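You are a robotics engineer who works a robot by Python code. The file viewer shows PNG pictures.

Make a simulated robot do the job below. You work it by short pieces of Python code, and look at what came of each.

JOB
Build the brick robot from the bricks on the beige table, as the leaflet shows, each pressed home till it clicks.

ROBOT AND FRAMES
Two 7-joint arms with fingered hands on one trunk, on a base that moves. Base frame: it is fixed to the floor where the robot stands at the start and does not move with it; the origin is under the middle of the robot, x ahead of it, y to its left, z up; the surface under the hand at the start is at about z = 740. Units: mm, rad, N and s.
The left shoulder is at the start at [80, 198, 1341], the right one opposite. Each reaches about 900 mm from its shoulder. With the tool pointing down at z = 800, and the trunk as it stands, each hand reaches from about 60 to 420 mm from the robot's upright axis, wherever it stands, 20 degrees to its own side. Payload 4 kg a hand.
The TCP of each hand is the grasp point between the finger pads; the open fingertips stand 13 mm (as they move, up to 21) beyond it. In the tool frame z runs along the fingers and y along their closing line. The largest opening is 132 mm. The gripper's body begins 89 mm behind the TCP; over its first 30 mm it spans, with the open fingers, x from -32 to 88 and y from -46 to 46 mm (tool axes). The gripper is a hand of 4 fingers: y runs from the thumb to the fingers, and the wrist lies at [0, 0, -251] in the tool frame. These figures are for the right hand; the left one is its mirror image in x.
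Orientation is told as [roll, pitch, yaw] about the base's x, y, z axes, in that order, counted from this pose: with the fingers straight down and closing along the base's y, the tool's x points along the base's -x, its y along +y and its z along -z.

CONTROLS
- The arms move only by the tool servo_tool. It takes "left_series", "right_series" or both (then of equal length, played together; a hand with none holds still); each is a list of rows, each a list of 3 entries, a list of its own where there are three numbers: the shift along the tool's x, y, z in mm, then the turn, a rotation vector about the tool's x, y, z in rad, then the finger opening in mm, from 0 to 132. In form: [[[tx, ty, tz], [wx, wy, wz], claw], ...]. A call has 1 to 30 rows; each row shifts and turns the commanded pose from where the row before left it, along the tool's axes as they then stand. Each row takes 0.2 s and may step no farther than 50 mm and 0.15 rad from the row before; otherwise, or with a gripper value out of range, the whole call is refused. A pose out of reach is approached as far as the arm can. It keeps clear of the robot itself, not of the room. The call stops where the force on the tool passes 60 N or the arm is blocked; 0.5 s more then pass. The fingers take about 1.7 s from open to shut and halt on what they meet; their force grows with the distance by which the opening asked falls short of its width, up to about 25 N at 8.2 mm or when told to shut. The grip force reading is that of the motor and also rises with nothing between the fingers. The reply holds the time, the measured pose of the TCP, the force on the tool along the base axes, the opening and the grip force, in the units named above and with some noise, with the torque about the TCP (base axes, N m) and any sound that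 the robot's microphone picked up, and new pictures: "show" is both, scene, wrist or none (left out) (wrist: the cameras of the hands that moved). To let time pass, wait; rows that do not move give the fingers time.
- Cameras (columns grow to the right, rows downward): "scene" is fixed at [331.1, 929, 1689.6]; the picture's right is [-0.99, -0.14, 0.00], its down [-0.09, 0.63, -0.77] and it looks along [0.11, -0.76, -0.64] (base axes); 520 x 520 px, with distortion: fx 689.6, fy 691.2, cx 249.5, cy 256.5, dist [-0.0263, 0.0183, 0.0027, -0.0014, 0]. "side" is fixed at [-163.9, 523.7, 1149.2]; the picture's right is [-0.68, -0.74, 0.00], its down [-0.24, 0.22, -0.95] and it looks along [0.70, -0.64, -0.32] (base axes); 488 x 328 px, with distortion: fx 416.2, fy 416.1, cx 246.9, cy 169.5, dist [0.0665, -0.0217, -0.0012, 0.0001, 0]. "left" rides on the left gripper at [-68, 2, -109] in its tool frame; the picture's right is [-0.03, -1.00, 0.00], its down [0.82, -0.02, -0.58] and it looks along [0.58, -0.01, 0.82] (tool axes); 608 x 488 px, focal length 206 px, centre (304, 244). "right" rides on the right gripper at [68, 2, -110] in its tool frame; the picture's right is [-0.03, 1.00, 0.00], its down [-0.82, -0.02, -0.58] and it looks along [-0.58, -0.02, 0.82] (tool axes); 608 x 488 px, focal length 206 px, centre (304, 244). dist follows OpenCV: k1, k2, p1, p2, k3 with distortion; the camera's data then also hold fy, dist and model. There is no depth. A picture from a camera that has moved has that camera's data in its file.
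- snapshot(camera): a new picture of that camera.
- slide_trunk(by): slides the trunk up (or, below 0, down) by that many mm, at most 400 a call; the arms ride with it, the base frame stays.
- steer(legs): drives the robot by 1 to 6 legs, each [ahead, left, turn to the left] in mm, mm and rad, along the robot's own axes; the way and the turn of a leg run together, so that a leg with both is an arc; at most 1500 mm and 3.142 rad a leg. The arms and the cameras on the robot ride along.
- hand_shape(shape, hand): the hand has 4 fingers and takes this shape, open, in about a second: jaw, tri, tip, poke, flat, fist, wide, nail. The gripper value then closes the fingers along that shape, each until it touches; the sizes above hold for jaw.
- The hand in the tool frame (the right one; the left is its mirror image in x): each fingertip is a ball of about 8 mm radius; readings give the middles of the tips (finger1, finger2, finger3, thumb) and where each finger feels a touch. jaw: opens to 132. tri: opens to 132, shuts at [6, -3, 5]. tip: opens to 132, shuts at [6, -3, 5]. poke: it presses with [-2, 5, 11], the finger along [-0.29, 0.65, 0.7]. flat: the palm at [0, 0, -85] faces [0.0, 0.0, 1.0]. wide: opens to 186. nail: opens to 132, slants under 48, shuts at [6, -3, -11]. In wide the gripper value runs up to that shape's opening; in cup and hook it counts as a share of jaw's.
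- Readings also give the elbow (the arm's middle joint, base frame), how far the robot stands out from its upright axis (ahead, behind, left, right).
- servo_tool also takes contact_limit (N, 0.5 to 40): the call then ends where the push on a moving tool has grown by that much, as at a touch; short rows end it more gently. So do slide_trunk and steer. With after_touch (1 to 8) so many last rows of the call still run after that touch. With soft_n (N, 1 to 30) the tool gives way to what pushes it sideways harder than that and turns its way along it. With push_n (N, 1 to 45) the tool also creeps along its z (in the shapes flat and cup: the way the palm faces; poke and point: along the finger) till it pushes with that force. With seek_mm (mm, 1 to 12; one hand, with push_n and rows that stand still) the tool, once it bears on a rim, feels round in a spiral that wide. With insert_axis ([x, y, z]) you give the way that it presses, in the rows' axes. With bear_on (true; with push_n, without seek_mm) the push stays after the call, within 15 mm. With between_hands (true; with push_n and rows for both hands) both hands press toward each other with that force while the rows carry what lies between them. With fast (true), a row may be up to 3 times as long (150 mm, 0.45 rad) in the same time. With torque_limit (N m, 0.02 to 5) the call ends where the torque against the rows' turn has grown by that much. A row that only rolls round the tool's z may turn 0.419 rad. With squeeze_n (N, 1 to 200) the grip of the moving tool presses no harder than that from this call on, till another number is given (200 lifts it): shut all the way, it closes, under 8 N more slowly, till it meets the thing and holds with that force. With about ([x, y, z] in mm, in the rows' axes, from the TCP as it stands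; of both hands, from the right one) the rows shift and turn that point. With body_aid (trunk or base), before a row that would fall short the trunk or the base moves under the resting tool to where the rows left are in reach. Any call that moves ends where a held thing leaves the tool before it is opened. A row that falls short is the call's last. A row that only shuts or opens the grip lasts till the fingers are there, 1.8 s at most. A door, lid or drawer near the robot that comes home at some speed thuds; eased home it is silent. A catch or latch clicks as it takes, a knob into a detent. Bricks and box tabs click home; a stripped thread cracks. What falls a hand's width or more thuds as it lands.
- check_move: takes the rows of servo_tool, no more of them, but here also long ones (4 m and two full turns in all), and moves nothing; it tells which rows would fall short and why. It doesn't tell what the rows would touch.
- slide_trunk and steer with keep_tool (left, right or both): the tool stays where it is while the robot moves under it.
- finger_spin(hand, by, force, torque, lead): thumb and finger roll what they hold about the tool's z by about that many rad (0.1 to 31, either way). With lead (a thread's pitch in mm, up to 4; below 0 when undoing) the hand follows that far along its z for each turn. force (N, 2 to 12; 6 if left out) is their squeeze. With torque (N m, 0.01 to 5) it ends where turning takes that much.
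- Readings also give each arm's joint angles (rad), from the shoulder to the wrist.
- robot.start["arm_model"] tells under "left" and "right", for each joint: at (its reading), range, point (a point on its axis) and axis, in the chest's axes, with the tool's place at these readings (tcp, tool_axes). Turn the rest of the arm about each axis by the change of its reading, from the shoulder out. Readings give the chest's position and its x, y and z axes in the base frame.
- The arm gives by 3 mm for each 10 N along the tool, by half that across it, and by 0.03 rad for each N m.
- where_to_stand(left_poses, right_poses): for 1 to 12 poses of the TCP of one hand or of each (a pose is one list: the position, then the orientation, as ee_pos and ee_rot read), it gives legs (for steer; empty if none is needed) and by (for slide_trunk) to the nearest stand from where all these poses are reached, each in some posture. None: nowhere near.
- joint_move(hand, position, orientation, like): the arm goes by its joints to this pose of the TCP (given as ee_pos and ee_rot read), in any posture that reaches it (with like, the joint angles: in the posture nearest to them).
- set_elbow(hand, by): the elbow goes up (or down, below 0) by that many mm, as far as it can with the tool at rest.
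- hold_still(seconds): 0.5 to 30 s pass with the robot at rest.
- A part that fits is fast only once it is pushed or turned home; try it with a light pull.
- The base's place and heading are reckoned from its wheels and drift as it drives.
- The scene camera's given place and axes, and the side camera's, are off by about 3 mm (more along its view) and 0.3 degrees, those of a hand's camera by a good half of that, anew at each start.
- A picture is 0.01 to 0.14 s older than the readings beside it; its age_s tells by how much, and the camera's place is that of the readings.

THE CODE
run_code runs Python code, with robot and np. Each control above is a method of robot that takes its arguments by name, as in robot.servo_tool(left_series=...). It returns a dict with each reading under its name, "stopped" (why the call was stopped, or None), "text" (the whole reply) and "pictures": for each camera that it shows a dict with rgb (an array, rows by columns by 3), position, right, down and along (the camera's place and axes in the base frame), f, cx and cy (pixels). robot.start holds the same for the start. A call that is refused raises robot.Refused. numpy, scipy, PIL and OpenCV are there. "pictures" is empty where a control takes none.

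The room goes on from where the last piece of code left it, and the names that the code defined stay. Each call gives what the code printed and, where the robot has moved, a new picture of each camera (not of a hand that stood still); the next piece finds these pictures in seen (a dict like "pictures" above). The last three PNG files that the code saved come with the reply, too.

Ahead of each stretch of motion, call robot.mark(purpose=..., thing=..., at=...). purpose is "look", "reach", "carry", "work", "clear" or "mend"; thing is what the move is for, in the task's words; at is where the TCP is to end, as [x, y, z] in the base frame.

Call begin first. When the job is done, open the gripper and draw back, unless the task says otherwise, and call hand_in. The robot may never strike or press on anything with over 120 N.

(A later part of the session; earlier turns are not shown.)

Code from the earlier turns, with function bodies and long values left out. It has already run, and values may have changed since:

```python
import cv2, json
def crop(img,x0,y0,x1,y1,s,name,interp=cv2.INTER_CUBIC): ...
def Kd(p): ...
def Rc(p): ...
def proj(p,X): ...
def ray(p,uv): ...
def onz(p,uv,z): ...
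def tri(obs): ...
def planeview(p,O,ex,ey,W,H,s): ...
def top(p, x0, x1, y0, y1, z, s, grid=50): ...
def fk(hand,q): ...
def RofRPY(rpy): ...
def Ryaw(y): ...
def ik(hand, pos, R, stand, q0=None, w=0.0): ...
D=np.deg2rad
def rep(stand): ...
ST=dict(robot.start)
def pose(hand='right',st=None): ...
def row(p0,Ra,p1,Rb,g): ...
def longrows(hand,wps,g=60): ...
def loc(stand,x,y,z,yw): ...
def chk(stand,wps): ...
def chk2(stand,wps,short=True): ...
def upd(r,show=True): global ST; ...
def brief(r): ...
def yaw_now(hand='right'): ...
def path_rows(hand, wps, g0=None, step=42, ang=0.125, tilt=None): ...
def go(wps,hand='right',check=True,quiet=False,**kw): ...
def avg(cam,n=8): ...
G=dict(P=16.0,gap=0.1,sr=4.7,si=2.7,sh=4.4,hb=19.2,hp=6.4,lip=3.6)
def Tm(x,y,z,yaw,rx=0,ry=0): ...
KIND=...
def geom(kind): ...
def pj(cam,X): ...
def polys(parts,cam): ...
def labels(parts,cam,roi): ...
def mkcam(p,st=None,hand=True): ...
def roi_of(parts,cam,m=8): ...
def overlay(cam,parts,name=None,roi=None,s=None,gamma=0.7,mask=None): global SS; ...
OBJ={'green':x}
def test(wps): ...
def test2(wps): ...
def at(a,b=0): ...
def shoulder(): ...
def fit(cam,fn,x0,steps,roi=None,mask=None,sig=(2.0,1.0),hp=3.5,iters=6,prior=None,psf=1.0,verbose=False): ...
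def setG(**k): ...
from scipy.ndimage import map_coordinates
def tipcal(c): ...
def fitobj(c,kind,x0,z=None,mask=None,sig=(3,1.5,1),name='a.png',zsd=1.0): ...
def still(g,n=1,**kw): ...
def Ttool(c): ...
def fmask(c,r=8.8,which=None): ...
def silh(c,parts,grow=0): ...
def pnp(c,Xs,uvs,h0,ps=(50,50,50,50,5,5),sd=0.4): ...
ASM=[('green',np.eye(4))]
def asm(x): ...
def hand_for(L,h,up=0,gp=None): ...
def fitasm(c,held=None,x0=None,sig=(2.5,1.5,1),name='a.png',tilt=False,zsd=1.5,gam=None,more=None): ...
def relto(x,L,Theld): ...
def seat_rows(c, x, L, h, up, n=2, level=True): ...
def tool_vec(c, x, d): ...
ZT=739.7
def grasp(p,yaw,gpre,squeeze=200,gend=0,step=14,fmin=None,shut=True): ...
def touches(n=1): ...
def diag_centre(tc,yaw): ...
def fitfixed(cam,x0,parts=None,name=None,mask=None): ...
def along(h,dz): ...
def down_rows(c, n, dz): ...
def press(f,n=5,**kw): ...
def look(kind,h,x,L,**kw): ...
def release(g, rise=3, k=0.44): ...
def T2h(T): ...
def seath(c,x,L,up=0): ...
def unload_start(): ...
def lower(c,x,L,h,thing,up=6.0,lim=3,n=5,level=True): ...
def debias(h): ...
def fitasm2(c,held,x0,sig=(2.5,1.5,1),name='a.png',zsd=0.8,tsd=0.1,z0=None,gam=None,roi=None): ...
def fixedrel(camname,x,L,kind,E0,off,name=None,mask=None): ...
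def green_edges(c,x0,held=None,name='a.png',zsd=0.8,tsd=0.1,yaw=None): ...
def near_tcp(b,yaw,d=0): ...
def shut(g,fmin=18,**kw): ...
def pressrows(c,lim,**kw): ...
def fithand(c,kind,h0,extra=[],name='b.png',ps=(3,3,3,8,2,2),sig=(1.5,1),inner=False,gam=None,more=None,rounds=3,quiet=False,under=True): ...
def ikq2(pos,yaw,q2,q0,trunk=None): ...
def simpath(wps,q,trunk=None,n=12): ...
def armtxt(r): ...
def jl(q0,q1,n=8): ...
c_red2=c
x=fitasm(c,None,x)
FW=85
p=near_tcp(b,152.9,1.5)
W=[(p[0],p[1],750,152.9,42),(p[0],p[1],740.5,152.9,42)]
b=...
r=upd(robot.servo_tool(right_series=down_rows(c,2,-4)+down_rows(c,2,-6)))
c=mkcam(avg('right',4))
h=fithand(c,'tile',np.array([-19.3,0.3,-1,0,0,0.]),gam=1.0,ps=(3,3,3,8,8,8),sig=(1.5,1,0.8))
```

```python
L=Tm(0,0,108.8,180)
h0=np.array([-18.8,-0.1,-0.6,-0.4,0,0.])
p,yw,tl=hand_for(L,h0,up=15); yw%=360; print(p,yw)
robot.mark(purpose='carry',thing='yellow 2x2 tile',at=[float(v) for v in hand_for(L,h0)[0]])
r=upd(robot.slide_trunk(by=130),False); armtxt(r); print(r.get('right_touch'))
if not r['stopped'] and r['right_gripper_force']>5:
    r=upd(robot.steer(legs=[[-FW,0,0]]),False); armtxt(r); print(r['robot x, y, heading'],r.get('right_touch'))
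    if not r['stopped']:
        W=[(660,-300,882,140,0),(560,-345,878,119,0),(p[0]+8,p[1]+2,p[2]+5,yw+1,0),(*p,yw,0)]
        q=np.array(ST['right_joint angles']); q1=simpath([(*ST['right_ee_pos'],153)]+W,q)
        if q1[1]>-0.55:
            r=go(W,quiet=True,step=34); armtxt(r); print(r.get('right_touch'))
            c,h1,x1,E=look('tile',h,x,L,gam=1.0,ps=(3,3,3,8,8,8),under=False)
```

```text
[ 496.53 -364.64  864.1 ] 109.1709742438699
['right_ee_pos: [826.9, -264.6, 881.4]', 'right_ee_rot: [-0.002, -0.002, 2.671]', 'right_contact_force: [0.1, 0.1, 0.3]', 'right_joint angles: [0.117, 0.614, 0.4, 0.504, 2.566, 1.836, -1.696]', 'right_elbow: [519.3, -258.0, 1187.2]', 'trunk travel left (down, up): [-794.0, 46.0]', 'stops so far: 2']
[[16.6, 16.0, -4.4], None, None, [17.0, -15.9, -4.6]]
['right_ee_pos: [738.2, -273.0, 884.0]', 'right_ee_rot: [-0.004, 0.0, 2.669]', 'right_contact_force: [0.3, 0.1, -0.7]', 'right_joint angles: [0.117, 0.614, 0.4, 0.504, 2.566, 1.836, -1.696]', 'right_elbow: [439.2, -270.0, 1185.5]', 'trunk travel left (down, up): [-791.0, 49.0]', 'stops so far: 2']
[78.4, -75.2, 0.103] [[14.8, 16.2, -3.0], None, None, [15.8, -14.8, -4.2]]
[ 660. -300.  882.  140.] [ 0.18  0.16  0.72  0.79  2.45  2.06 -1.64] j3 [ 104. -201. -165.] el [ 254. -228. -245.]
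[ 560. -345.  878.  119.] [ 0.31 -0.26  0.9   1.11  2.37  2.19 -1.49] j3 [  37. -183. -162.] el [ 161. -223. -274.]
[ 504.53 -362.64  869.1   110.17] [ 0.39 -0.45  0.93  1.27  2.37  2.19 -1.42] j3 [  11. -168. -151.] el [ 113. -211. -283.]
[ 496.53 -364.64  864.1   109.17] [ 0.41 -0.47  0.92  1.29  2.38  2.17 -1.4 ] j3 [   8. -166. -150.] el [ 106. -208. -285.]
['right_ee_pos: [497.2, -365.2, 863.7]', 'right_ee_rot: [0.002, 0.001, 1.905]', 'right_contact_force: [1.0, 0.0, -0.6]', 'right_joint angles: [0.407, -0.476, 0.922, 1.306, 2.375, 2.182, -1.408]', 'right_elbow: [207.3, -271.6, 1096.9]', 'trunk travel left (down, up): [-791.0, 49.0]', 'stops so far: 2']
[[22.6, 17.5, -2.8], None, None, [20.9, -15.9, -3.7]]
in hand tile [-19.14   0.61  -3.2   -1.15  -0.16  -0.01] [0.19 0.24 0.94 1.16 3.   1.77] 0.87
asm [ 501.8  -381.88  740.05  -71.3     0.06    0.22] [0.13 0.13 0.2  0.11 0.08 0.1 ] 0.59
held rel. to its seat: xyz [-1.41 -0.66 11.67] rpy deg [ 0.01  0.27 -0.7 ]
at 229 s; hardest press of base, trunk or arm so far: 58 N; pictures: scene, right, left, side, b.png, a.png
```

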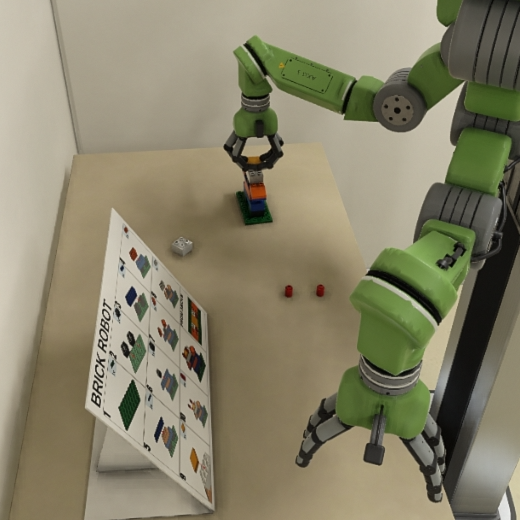

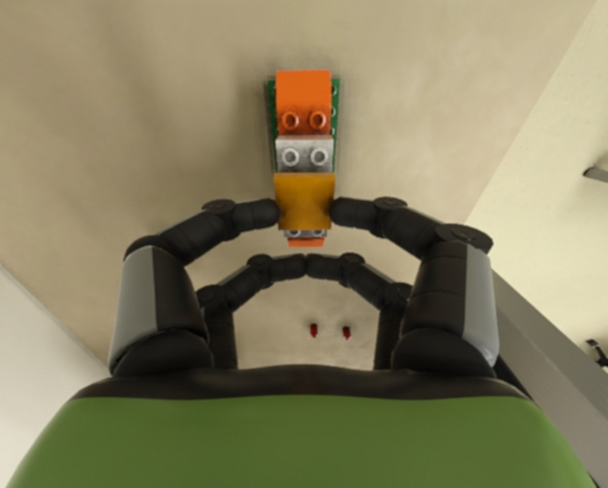

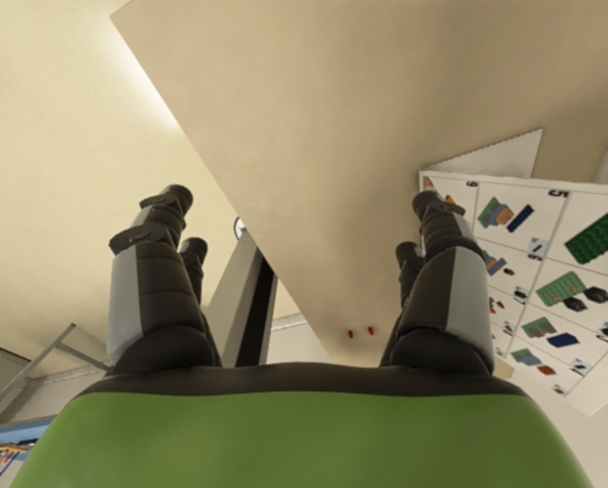

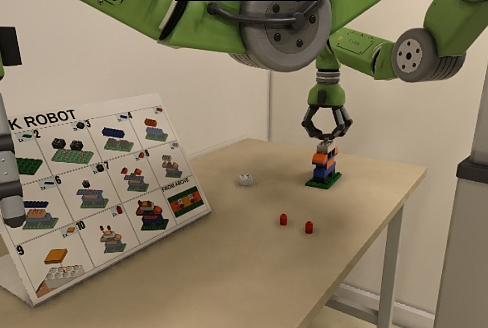

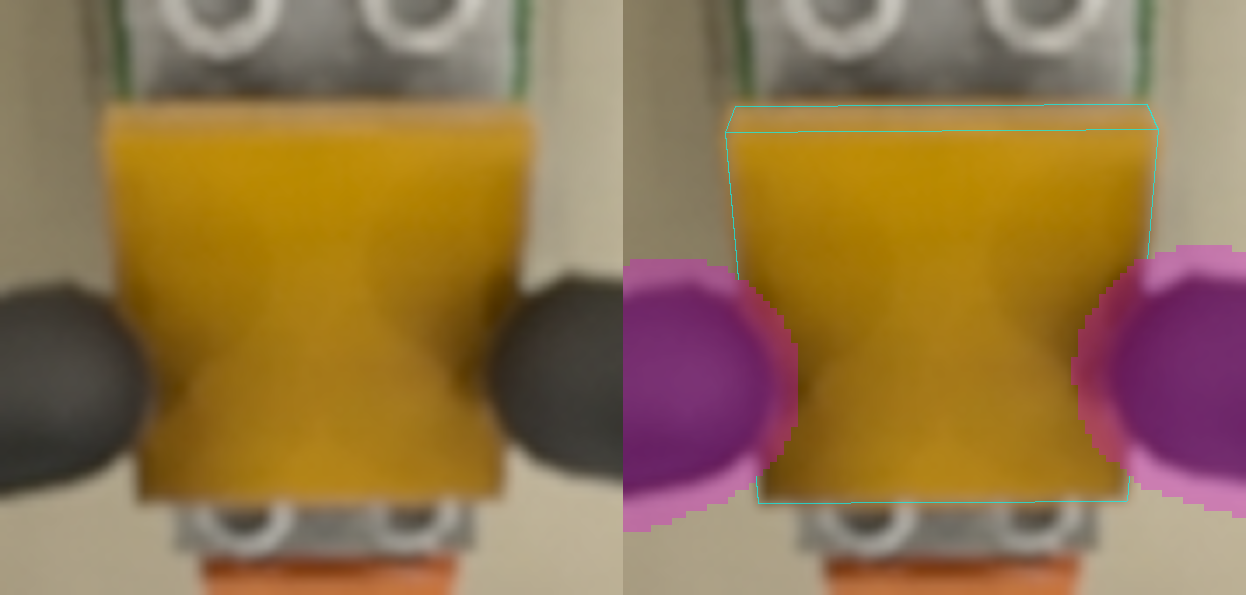

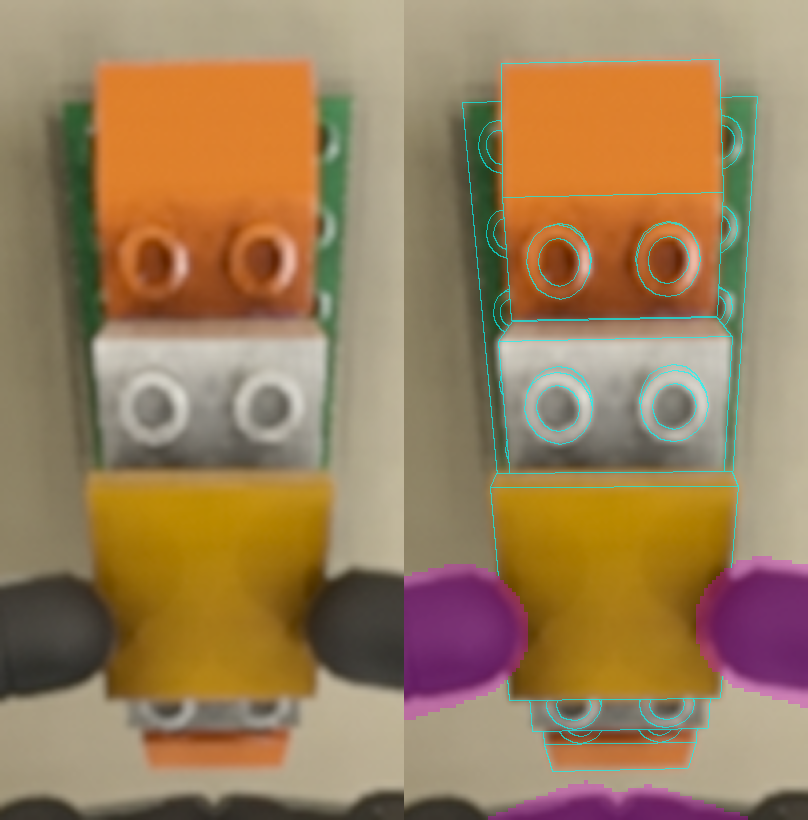

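```python
h,x=h1,x1
r=lower(c,x,L,h,'yellow 2x2 tile, press onto the white brick',up=7,n=7,lim=2.5)
c,h1,x1,E=look('tile',h,x,L,gam=1.0,ps=(3,3,3,8,8,8),under=False)
```

```text
correction [-1.44  0.86  4.67] [ 0.   0.  -0.7]
time_s: 230.6
right_ee_pos: [498.0, -363.4, 854.7]
right_ee_rot: [0.006, 0.003, 1.915]
right_contact_force: [0.0, -0.9, 1.2]
right_moment: [0.01, 0.02, 0.0]
right_gripper_width: 11.6
right_gripper_force: 10.0
right_fingertips: [[18.3, 20.4, -10.0], [-18.0, 5.2, -12.3], [-17.3, -4.7, -11.9], [18.7, -19.9, -10.8]]
right_touch: [[22.4, 16.9, -3.0], -, -, [22.0, -14.9, -4.3]]
right_joint angles: [0.401, -0.466, 0.894, 1.299, 2.395, 2.147, -1.393]
right joints allow a turn about the tool's z of: [4.538, -1.745]
trunk travel left (down, up): [-791.0, 49.0]
robot x, y, heading: [78.9, -75.1, 0.103]
hardest press of base, trunk or arm so far: 58 N
stops so far: 2
stopped in row 7 (right hand): the force on the tool changed by as much as was asked; the commanded pose now lies on the row's line, as far along as the tool got
in hand tile [-19.54   0.43  -2.38  -1.62  -1.19  -2.86] [0.19 0.27 1.14 1.28 3.71 1.73] 0.91
asm [ 503.4  -381.72  740.99  -71.08   -0.02   -0.01] [0.14 0.14 0.2  0.09 0.09 0.1 ] 0.71
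held rel. to its seat: xyz [-0.49 -0.63  2.6 ] rpy deg [-0.86 -2.68 -0.81]
at 231 s; hardest press of base, trunk or arm so far: 58 N; pictures: scene, right, side, b.png, a.png
```

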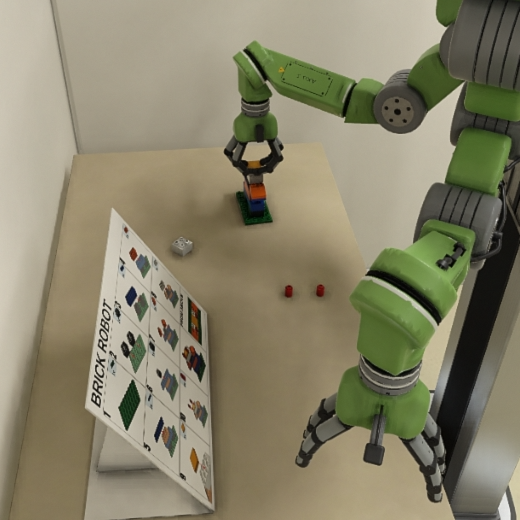

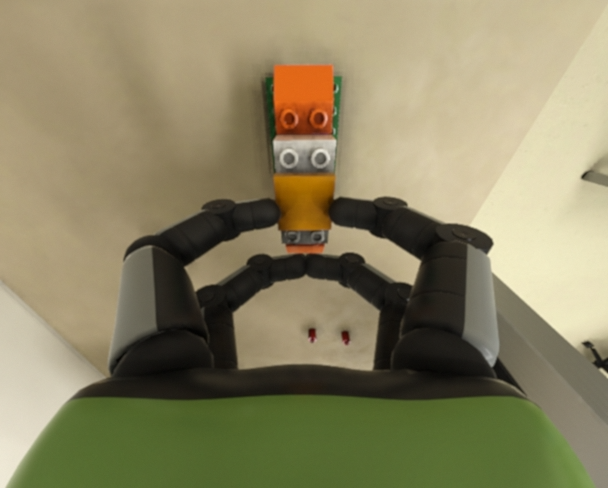

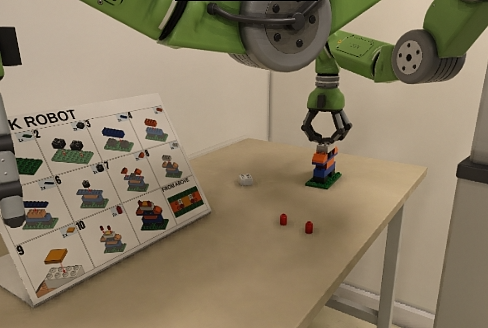

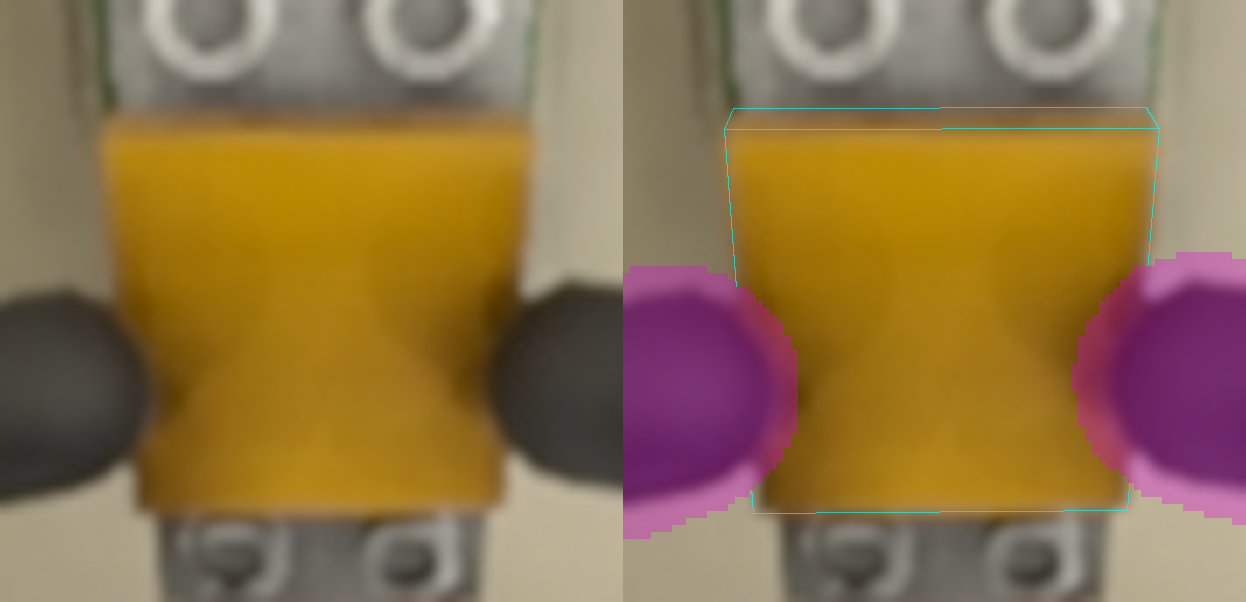

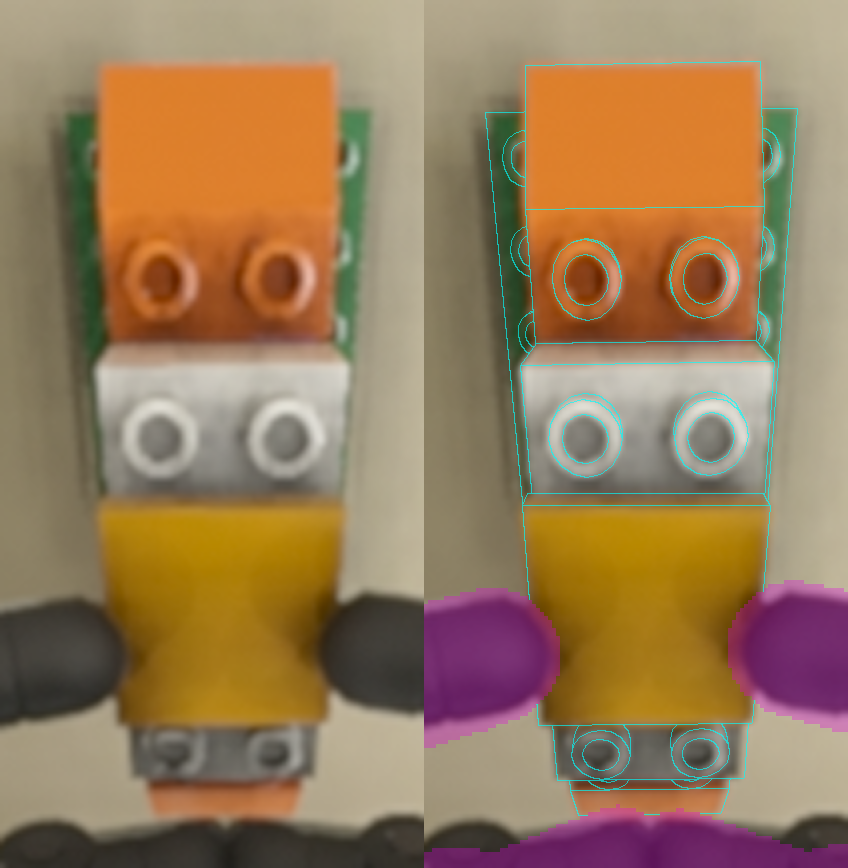

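```python
h,x=h1,x1
r=pressrows(c,22,squeeze_n=200)
c,h1,x1,E=look('tile',h+np.array([0,0,2,0,0,0]),x,L,gam=1.0,ps=(3,3,4,8,8,8),under=False)
```

```text
time_s: 232.8
right_ee_pos: [502.1, -365.4, 848.5]
right_ee_rot: [-0.003, 0.028, 1.916]
right_contact_force: [-1.0, -0.1, 5.4]
right_moment: [-0.1, -0.02, -0.02]
right_gripper_width: 10.4
right_gripper_force: 25.5
right_fingertips: [[17.8, 22.0, -10.3], [-18.0, 5.2, -12.3], [-17.4, -4.3, -11.8], [19.0, -19.0, -10.0]]
right_touch: [[22.0, 17.0, -4.0], -, -, [22.0, -15.0, -4.0]]
right_joint angles: [0.389, -0.461, 0.869, 1.309, 2.405, 2.098, -1.354]
right joints allow a turn about the tool's z of: [4.363, -1.745]
trunk travel left (down, up): [-791.0, 49.0]
robot x, y, heading: [80.1, -75.6, 0.098]
heard: click
hardest press of base, trunk or arm so far: 58 N
stops so far: 2
stopped in row 8 (right hand): the force on the tool changed by as much as was asked; the commanded pose now lies on the row's line, as far along as the tool got
in hand tile [-19.25   0.65  -2.6   -2.38  -2.17  -3.37] [0.15 0.22 0.98 1.01 2.94 1.57] 0.87
asm [ 507.62 -384.17  741.58  -71.35    0.03    0.14] [0.17 0.19 0.28 0.12 0.1  0.14] 0.79
held rel. to its seat: xyz [ 0.48 -0.57 -3.94] rpy deg [-2.38 -1.63 -1.18]
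at 233 s; hardest press of base, trunk or arm so far: 58 N; pictures: scene, right, side, b.png, a.png
```

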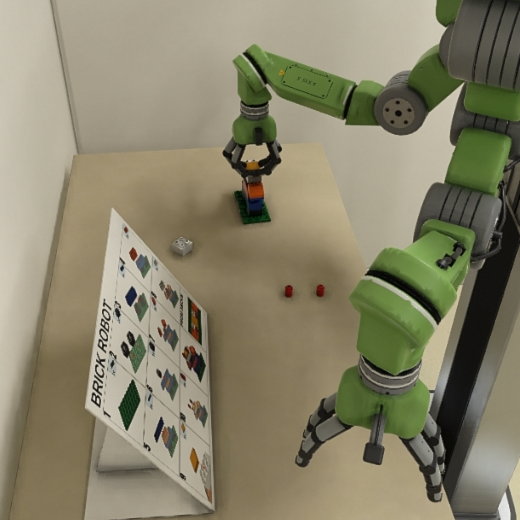

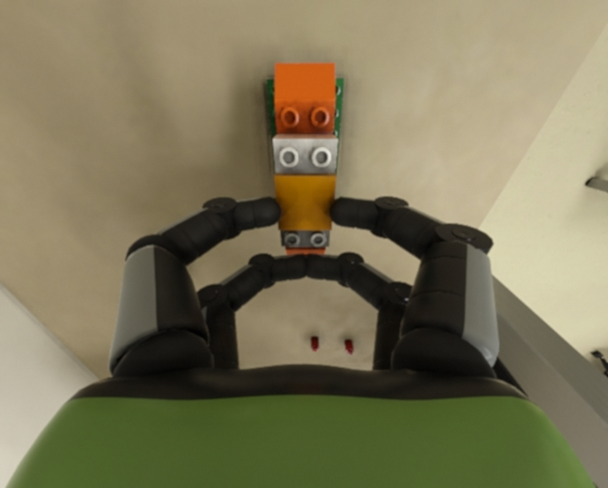

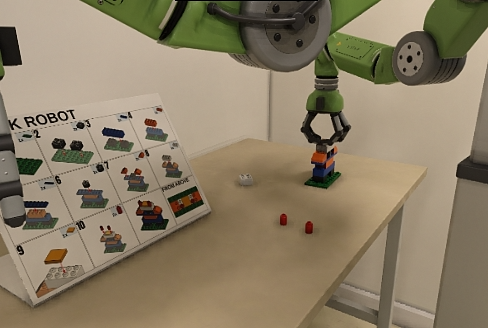

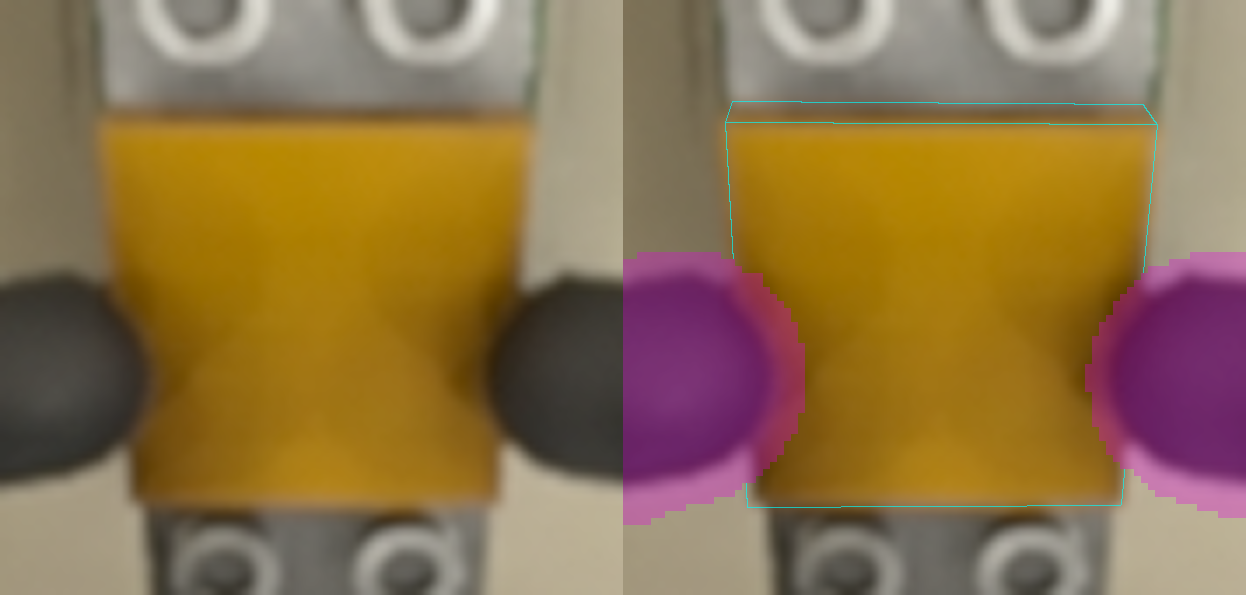

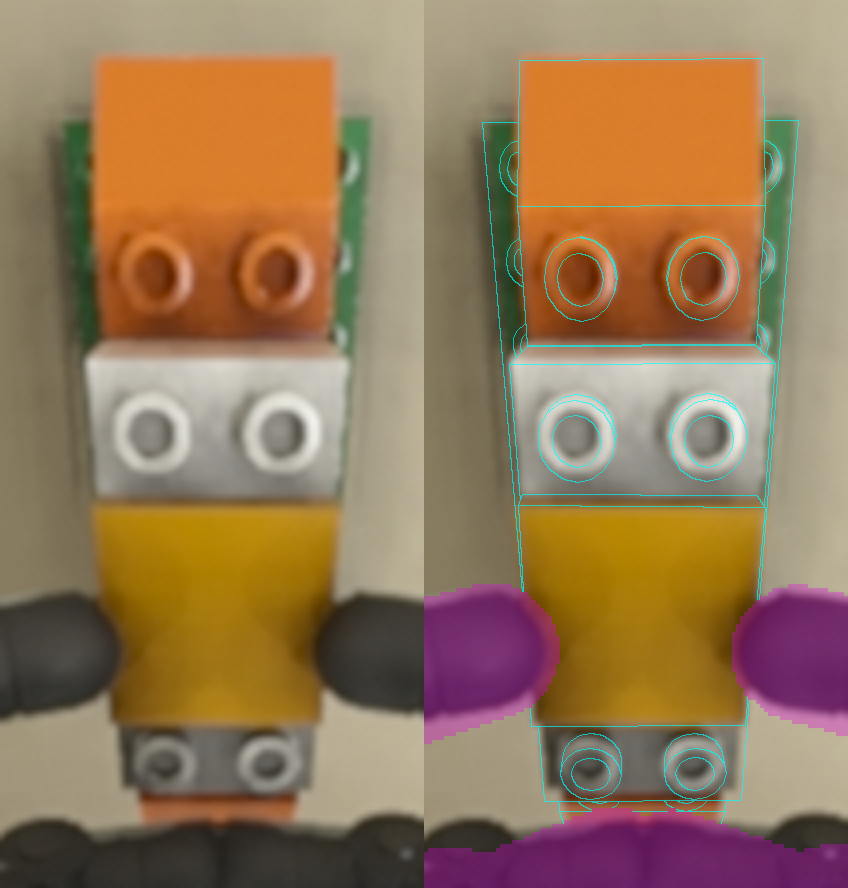

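```python
x=x1; ASM.append(('tile',L))
robot.mark(purpose='clear',thing='yellow 2x2 tile',at=[502,-365,872])
r=release(42,rise=3)
c=mkcam(avg('right',4)); x=fitasm(c,None,x); GP=np.r_[x[0],x[1],ZT,x[3]]
b2=fitobj(c_red2,'red',np.r_[OBJ['red2'][:3],0],mask=fmask(c_red2),name='b.png')
pt=near_tcp(b2,150,0); print(pt)
W=[(501,-364,868,110,42),(512,-310,872,115,36),(503,-215,845,127,32),(440,-125,815,140,30),(345,-96,795,149,30),(pt[0],pt[1],783,150,30)]
q=np.array(ST['right_joint angles']); q1=simpath([(*ST['right_ee_pos'],109.7)]+W+[(pt[0],pt[1],743,150)],q); print(test(W))
```

```text
time_s: 235.1
right_ee_pos: [501.7, -364.2, 851.6]
right_ee_rot: [-0.002, 0.02, 1.915]
right_contact_force: [0.6, 0.2, 0.6]
right_moment: [0.02, 0.01, 0.02]
right_gripper_width: 41.7
right_gripper_force: 0.0
right_fingertips: [[18.0, 29.9, -9.6], [-18.5, 29.2, -11.0], [-18.5, -30.1, -9.8], [18.1, -28.5, -10.9]]
right_joint angles: [0.391, -0.463, 0.878, 1.309, 2.4, 2.115, -1.365]
right joints allow a turn about the tool's z of: [4.538, -1.745]
trunk travel left (down, up): [-791.0, 49.0]
robot x, y, heading: [80.0, -75.5, 0.098]
hardest press of base, trunk or arm so far: 58 N
stops so far: 2
asm [ 507.65 -383.25  740.21  -71.07    0.07    0.34] [0.09 0.1  0.12 0.07 0.06 0.07] 0.59
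red [ 330.81 -103.07  740.33    0.  ] [0.18 0.44 0.67 0.01] 0.86 in tool [59.47 58.35 -1.48] dyaw 152.69
[315.22 -94.07]
[ 501. -364.  868.  110.] [ 0.4  -0.47  0.93  1.3   2.37  2.2  -1.43] j3 [   8. -166. -149.] el [ 106. -208. -284.]
[ 512. -310.  872.  115.] [ 0.24 -0.48  0.93  1.31  2.36  2.22 -1.36] j3 [   3. -178. -149.] el [ 107. -203. -283.]
[ 503. -215.  845.  127.] [-0.05 -0.47  0.85  1.33  2.41  2.12 -1.23] j3 [   2. -200. -149.] el [  98. -195. -292.]
[ 440. -125.  815.  140.] [-0.39 -0.54  0.77  1.4   2.48  2.01 -1.05] j3 [  -2. -229. -144.] el [  67. -201. -299.]
[345. -96. 795. 149.] [-0.69 -0.7   0.71  1.55  2.53  1.9  -0.85] j3 [  -5. -265. -128.] el [  24. -241. -296.]
[315.22 -94.07 783.   150.  ] [-0.79 -0.73  0.67  1.58  2.56  1.84 -0.73] j3 [  -1. -276. -125.] el [  18. -258. -294.]
[315.22 -94.07 743.   150.  ] [-0.8  -0.66  0.58  1.49  2.63  1.69 -0.67] j3 [   6. -269. -133.] el [  23. -253. -303.]
every row is in reach
at 235 s; hardest press of base, trunk or arm so far: 58 N; pictures: scene, right, side, a.png, b.png
```

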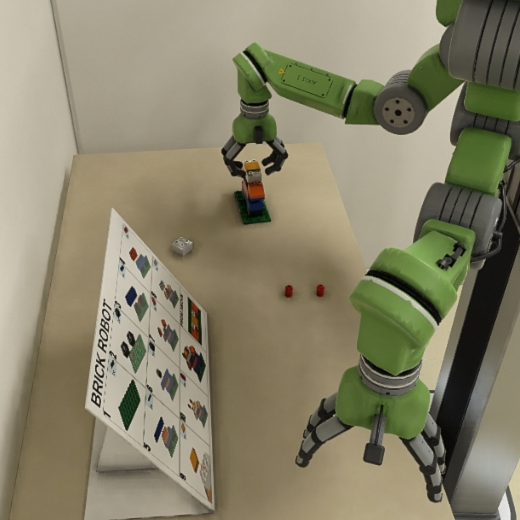

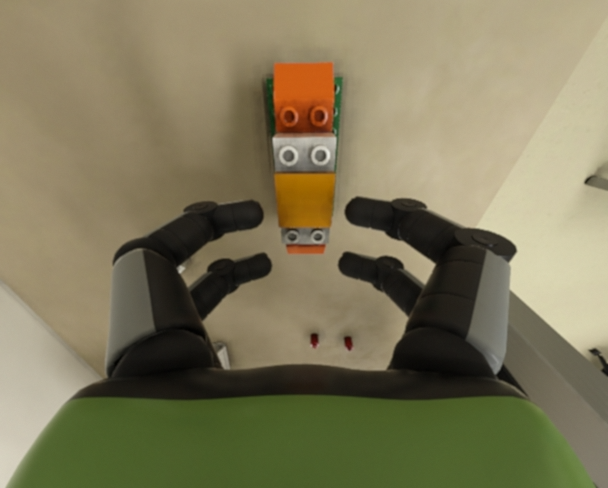

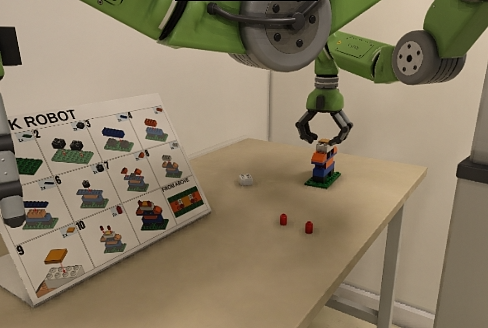

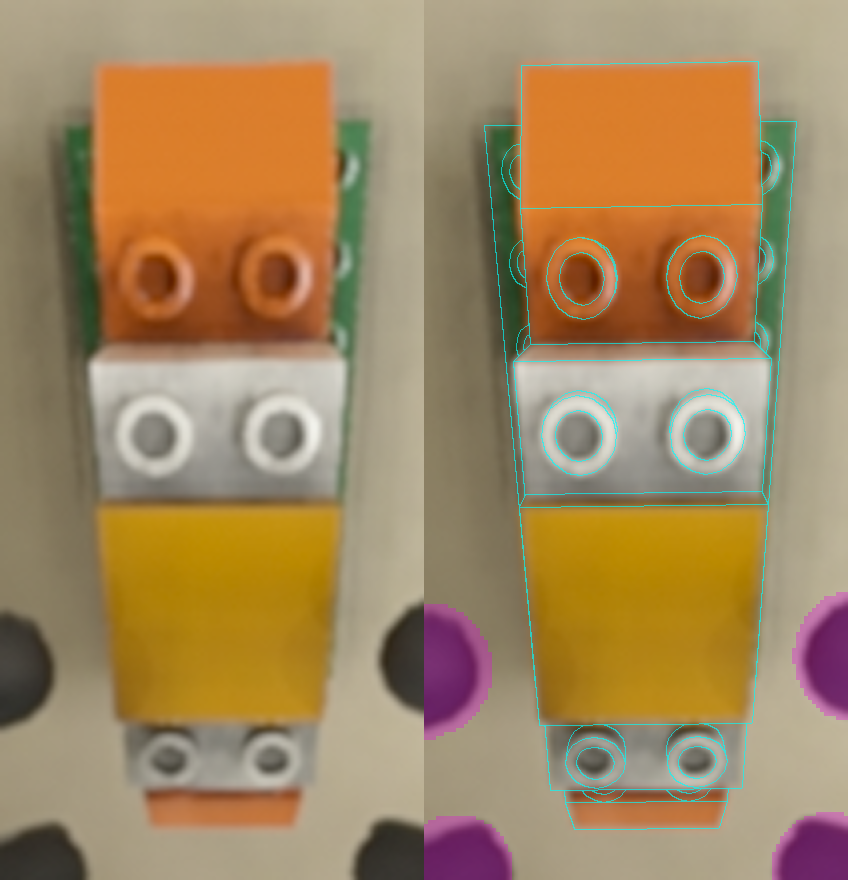

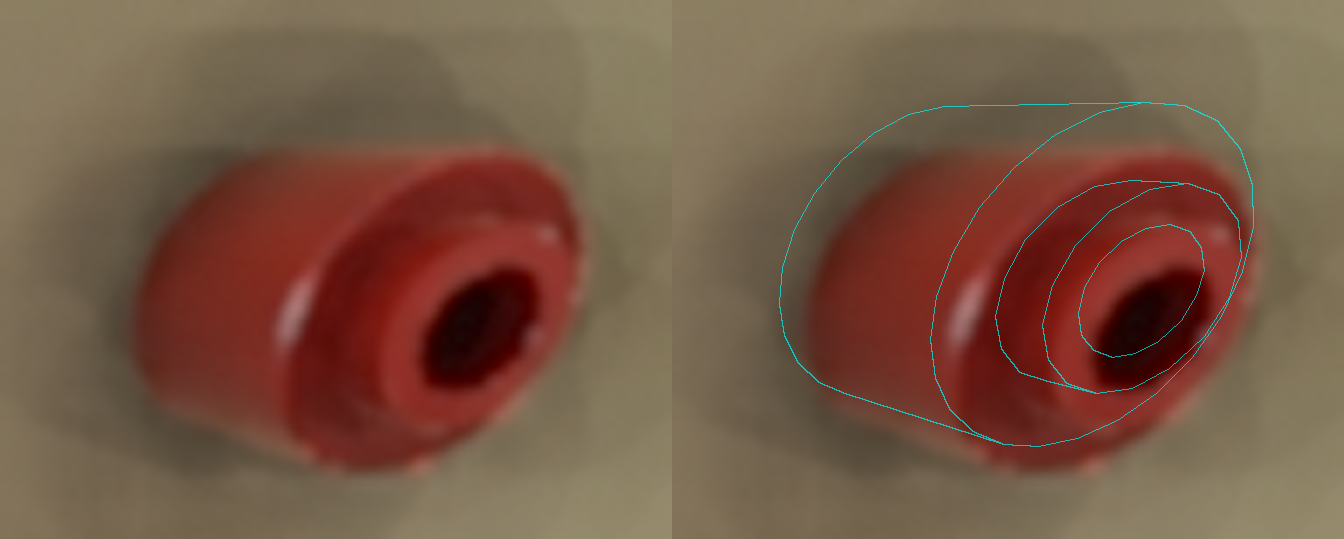

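```python
pt=near_tcp((329.5,-101.5),150,0); W[-1]=(pt[0],pt[1],780,150,30)
robot.mark(purpose='reach',thing='first red 1x1 round',at=[float(pt[0]),float(pt[1]),743])
r=go(W,quiet=True); armtxt(r)
c=mkcam(avg('right',4))
print(G,KIND)
crop(np.clip(c['rgb'],0,255).astype('uint8'),230,110,390,230,8,'/tmp/b.png')
```

```text
['right_ee_pos: [312.4, -94.4, 781.8]', 'right_ee_rot: [0.002, -0.001, 2.617]', 'right_contact_force: [0.0, 1.0, 0.3]', 'right_joint angles: [-0.81, -0.719, 0.646, 1.588, 2.562, 1.836, -0.716]', 'right_elbow: [127.4, -332.4, 1087.6]', 'trunk travel left (down, up): [-791.0, 49.0]', 'stops so far: 2']
{'P': 16.0, 'gap': 0.1, 'sr': 4.6, 'si': 2.9, 'sh': 4.4, 'hb': 19.2, 'hp': 6.4, 'lip': 6.4} {'green': ('box', 8, 4, 'hp'), 'b22': ('box', 2, 2, 'hb'), 'b26': ('box', 6, 2, 'hb'), 'b24': ('box', 4, 2, 'hb'), 'p28': ('box', 8, 2, 'hp'), 'tile': ('tile', 2, 2, 'hp'), 'round': ('cyl', 2, 2, 'hb'), 'red': ('cyl', 1, 1, 'hb'), 'slope': ('slope', 2, 2, 'hb')}
at 238 s; hardest press of base, trunk or arm so far: 58 N; pictures: scene, right, side, b.png
```

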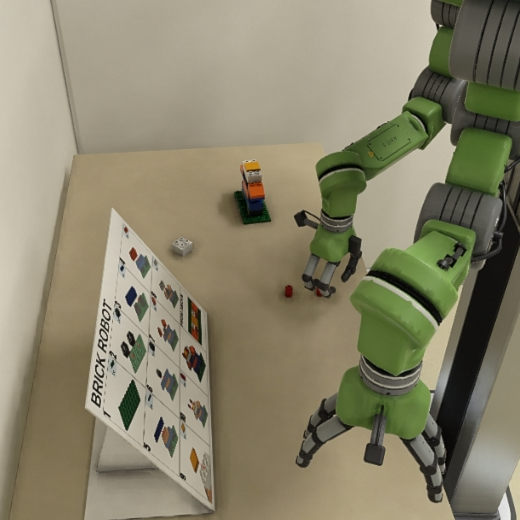

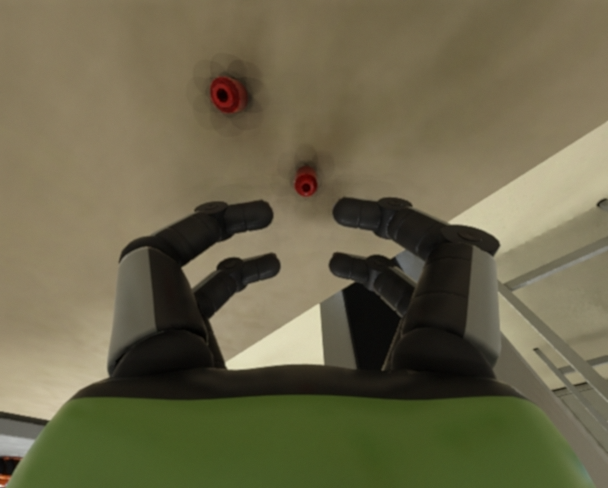

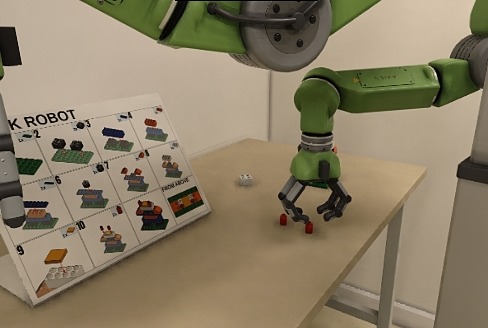

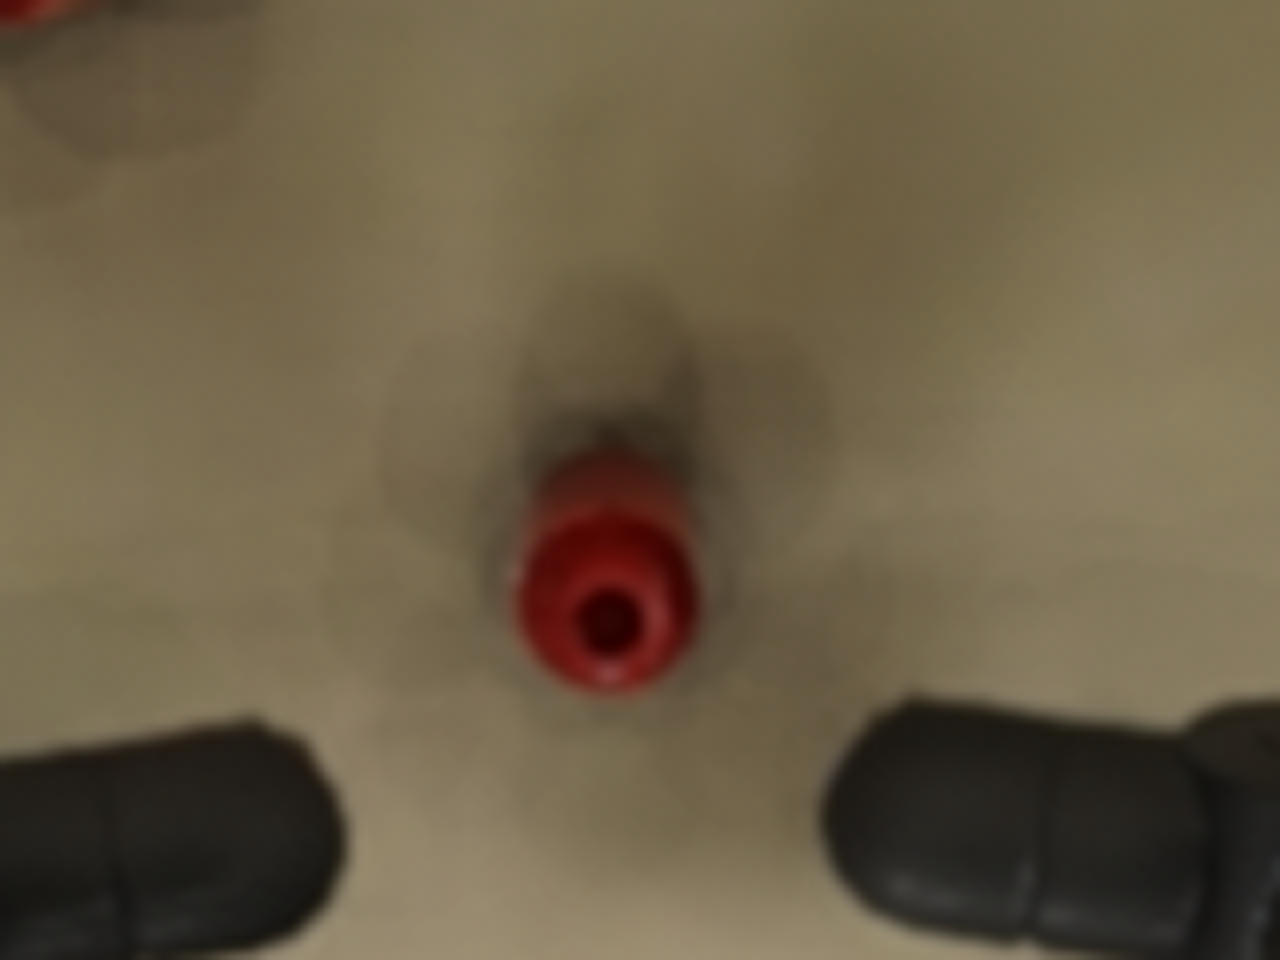

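```python
def hole(c,uv,rad=5):
    I=c['f32'][...,0]; g=cv2.GaussianBlur(I,(0,0),1.2); u,v=int(round(uv[0])),int(round(uv[1]))
    w=g[v-rad:v+rad+1,u-rad:u+rad+1]; j,i=np.unravel_index(w.argmin(),w.shape); u,v=u-rad+i,v-rad+j
    up=cv2.resize(I[v-12:v+13,u-12:u+13],None,fx=8,fy=8,interpolation=cv2.INTER_CUBIC)
    cc=np.array([99.5,99.5]); an=np.linspace(0,2*np.pi,48,endpoint=False)
    for it in range(3):
        P=[]
        for a in an:
            s=np.arange(0,75.); pr=map_coordinates(up,[cc[1]+s*np.sin(a),cc[0]+s*np.cos(a)],order=1); gr=np.gradient(pr); k=15+gr[15:68].argmax()
            P.append(cc+k*np.array([np.cos(a),np.sin(a)]))
        P=np.array(P,np.float32); el=cv2.fitEllipse(P); cc=np.array(el[0])
    return (cc+0.5)/8-0.5+[u-12,v-12],np.array(el[1])/8
def backproj(c,uv,z):
    d=c['R'].T@np.array([(uv[0]-c['cx'])/c['f'],(uv[1]-c['cy'])/c['f'],1]); return c['position']+d*(z-c['position'][2])/d[2]
uv,ax=hole(c,(306,187)); X2=backproj(c,uv,ZT+23.6); print(uv,ax,X2)
uv,ax=hole(c,(222,95)); X1=backproj(c,uv,ZT+23.6); print(uv,ax,X1)
b1=fitobj(c,'red',np.r_[X1[:2],ZT,0],mask=fmask(c),sig=(1,),name='b.png')
b2=fitobj(c,'red',np.r_[X2[:2],ZT,0],mask=fmask(c),sig=(1,))
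```

```text
[305.85 187.33] [8.09 8.94] [ 329.81 -106.7   763.3 ]
[221.83  94.98] [10.3  14.59] [393.02 -95.3  763.3 ]
red [392.95 -95.22 739.81  -0.  ] [0.16 0.2  0.69 0.01] 0.52 in tool [ 70.17 -39.72  41.84] dyaw 210.06
red [ 329.57 -106.54  739.51    0.  ] [0.32 0.18 0.82 0.01] 0.61 in tool [20.99  1.82 42.27] dyaw 210.06
at 238 s; hardest press of base, trunk or arm so far: 58 N; pictures: b.png, a.png
```

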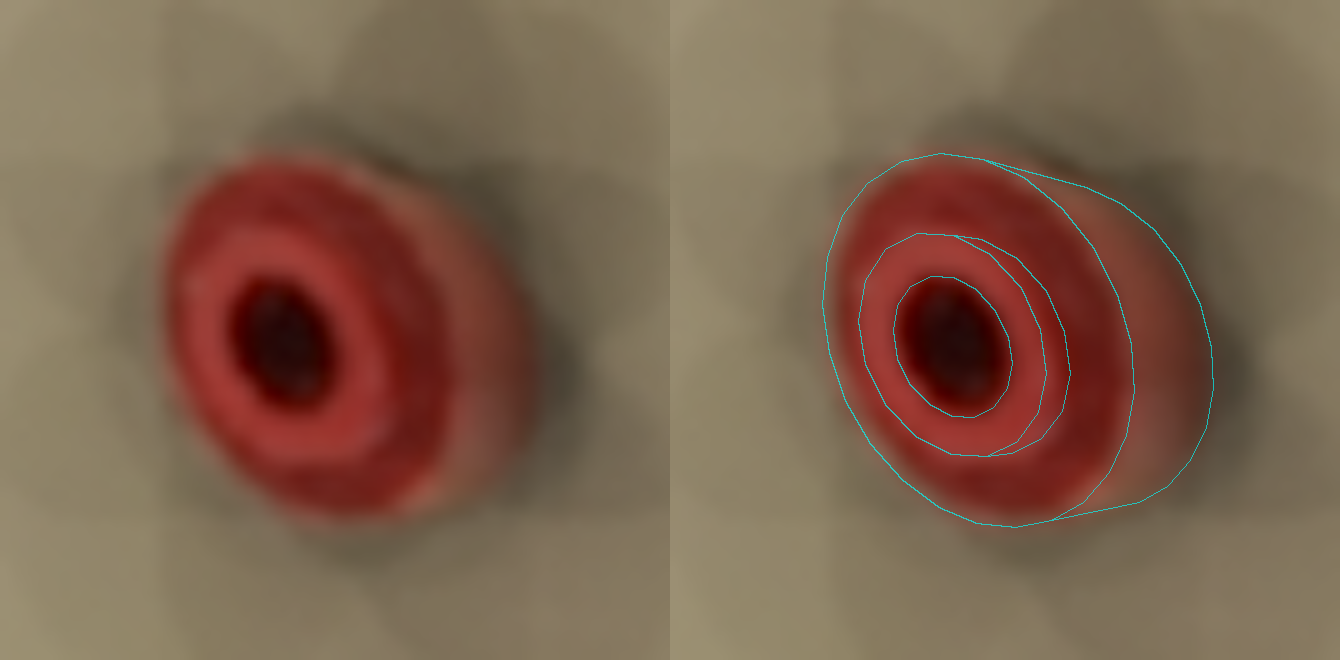

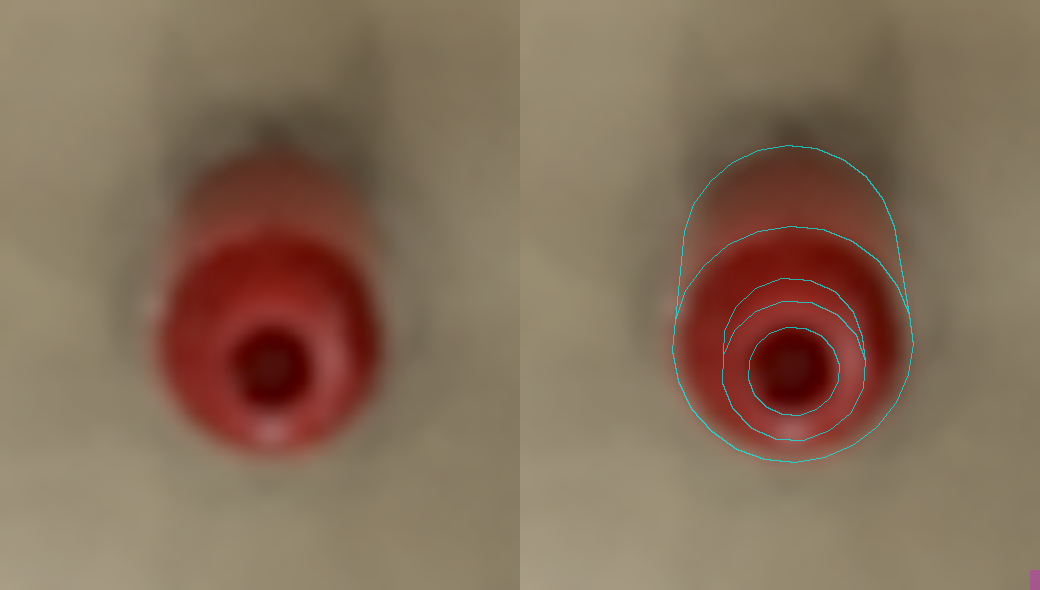

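```python
OBJ['red1']=b1; OBJ['red2']=b2
p=near_tcp((329.7,-106.6),150,0.2)
r=grasp((p[0],p[1],743.3),150,30,shut=False,step=15)
c=mkcam(avg('right',4))
uv0=pj(c,np.r_[b2[:2],ZT+23.6]); uv,ax=hole(c,np.ravel(uv0)); X=backproj(c,uv,ZT+23.6); print(X,c['Rt'].T@(X-c['tcp']))
b=fitobj(c,'red',np.r_[X[:2],ZT,0],mask=fmask(c),sig=(1,))
```

```text
time_s: 239.1
right_ee_pos: [313.6, -96.1, 742.3]
right_ee_rot: [0.002, -0.003, 2.619]
right_contact_force: [-0.8, -0.1, 0.2]
right_moment: [-0.02, -0.01, -0.02]
right_gripper_width: 30.0
right_gripper_force: 0.1
right_fingertips: [[17.9, 22.9, -11.1], [-17.5, 23.1, -9.7], [-18.5, -23.3, -10.9], [17.5, -24.0, -10.5]]
right_joint angles: [-0.792, -0.651, 0.564, 1.503, 2.628, 1.7, -0.672]
right joints allow a turn about the tool's z of: [3.665, -2.269]
trunk travel left (down, up): [-791.0, 49.0]
robot x, y, heading: [80.0, -75.5, 0.098]
hardest press of base, trunk or arm so far: 58 N
stops so far: 2
[ 329.6 -106.   763.3] [ 18.74   0.64 -21.06]
red [ 329.64 -105.99  739.91   -0.  ] [0.33 0.2  0.68 0.01] 0.53 in tool [18.84  0.56  2.33] dyaw 209.94
at 239 s; hardest press of base, trunk or arm so far: 58 N; pictures: scene, right, side, a.png
```

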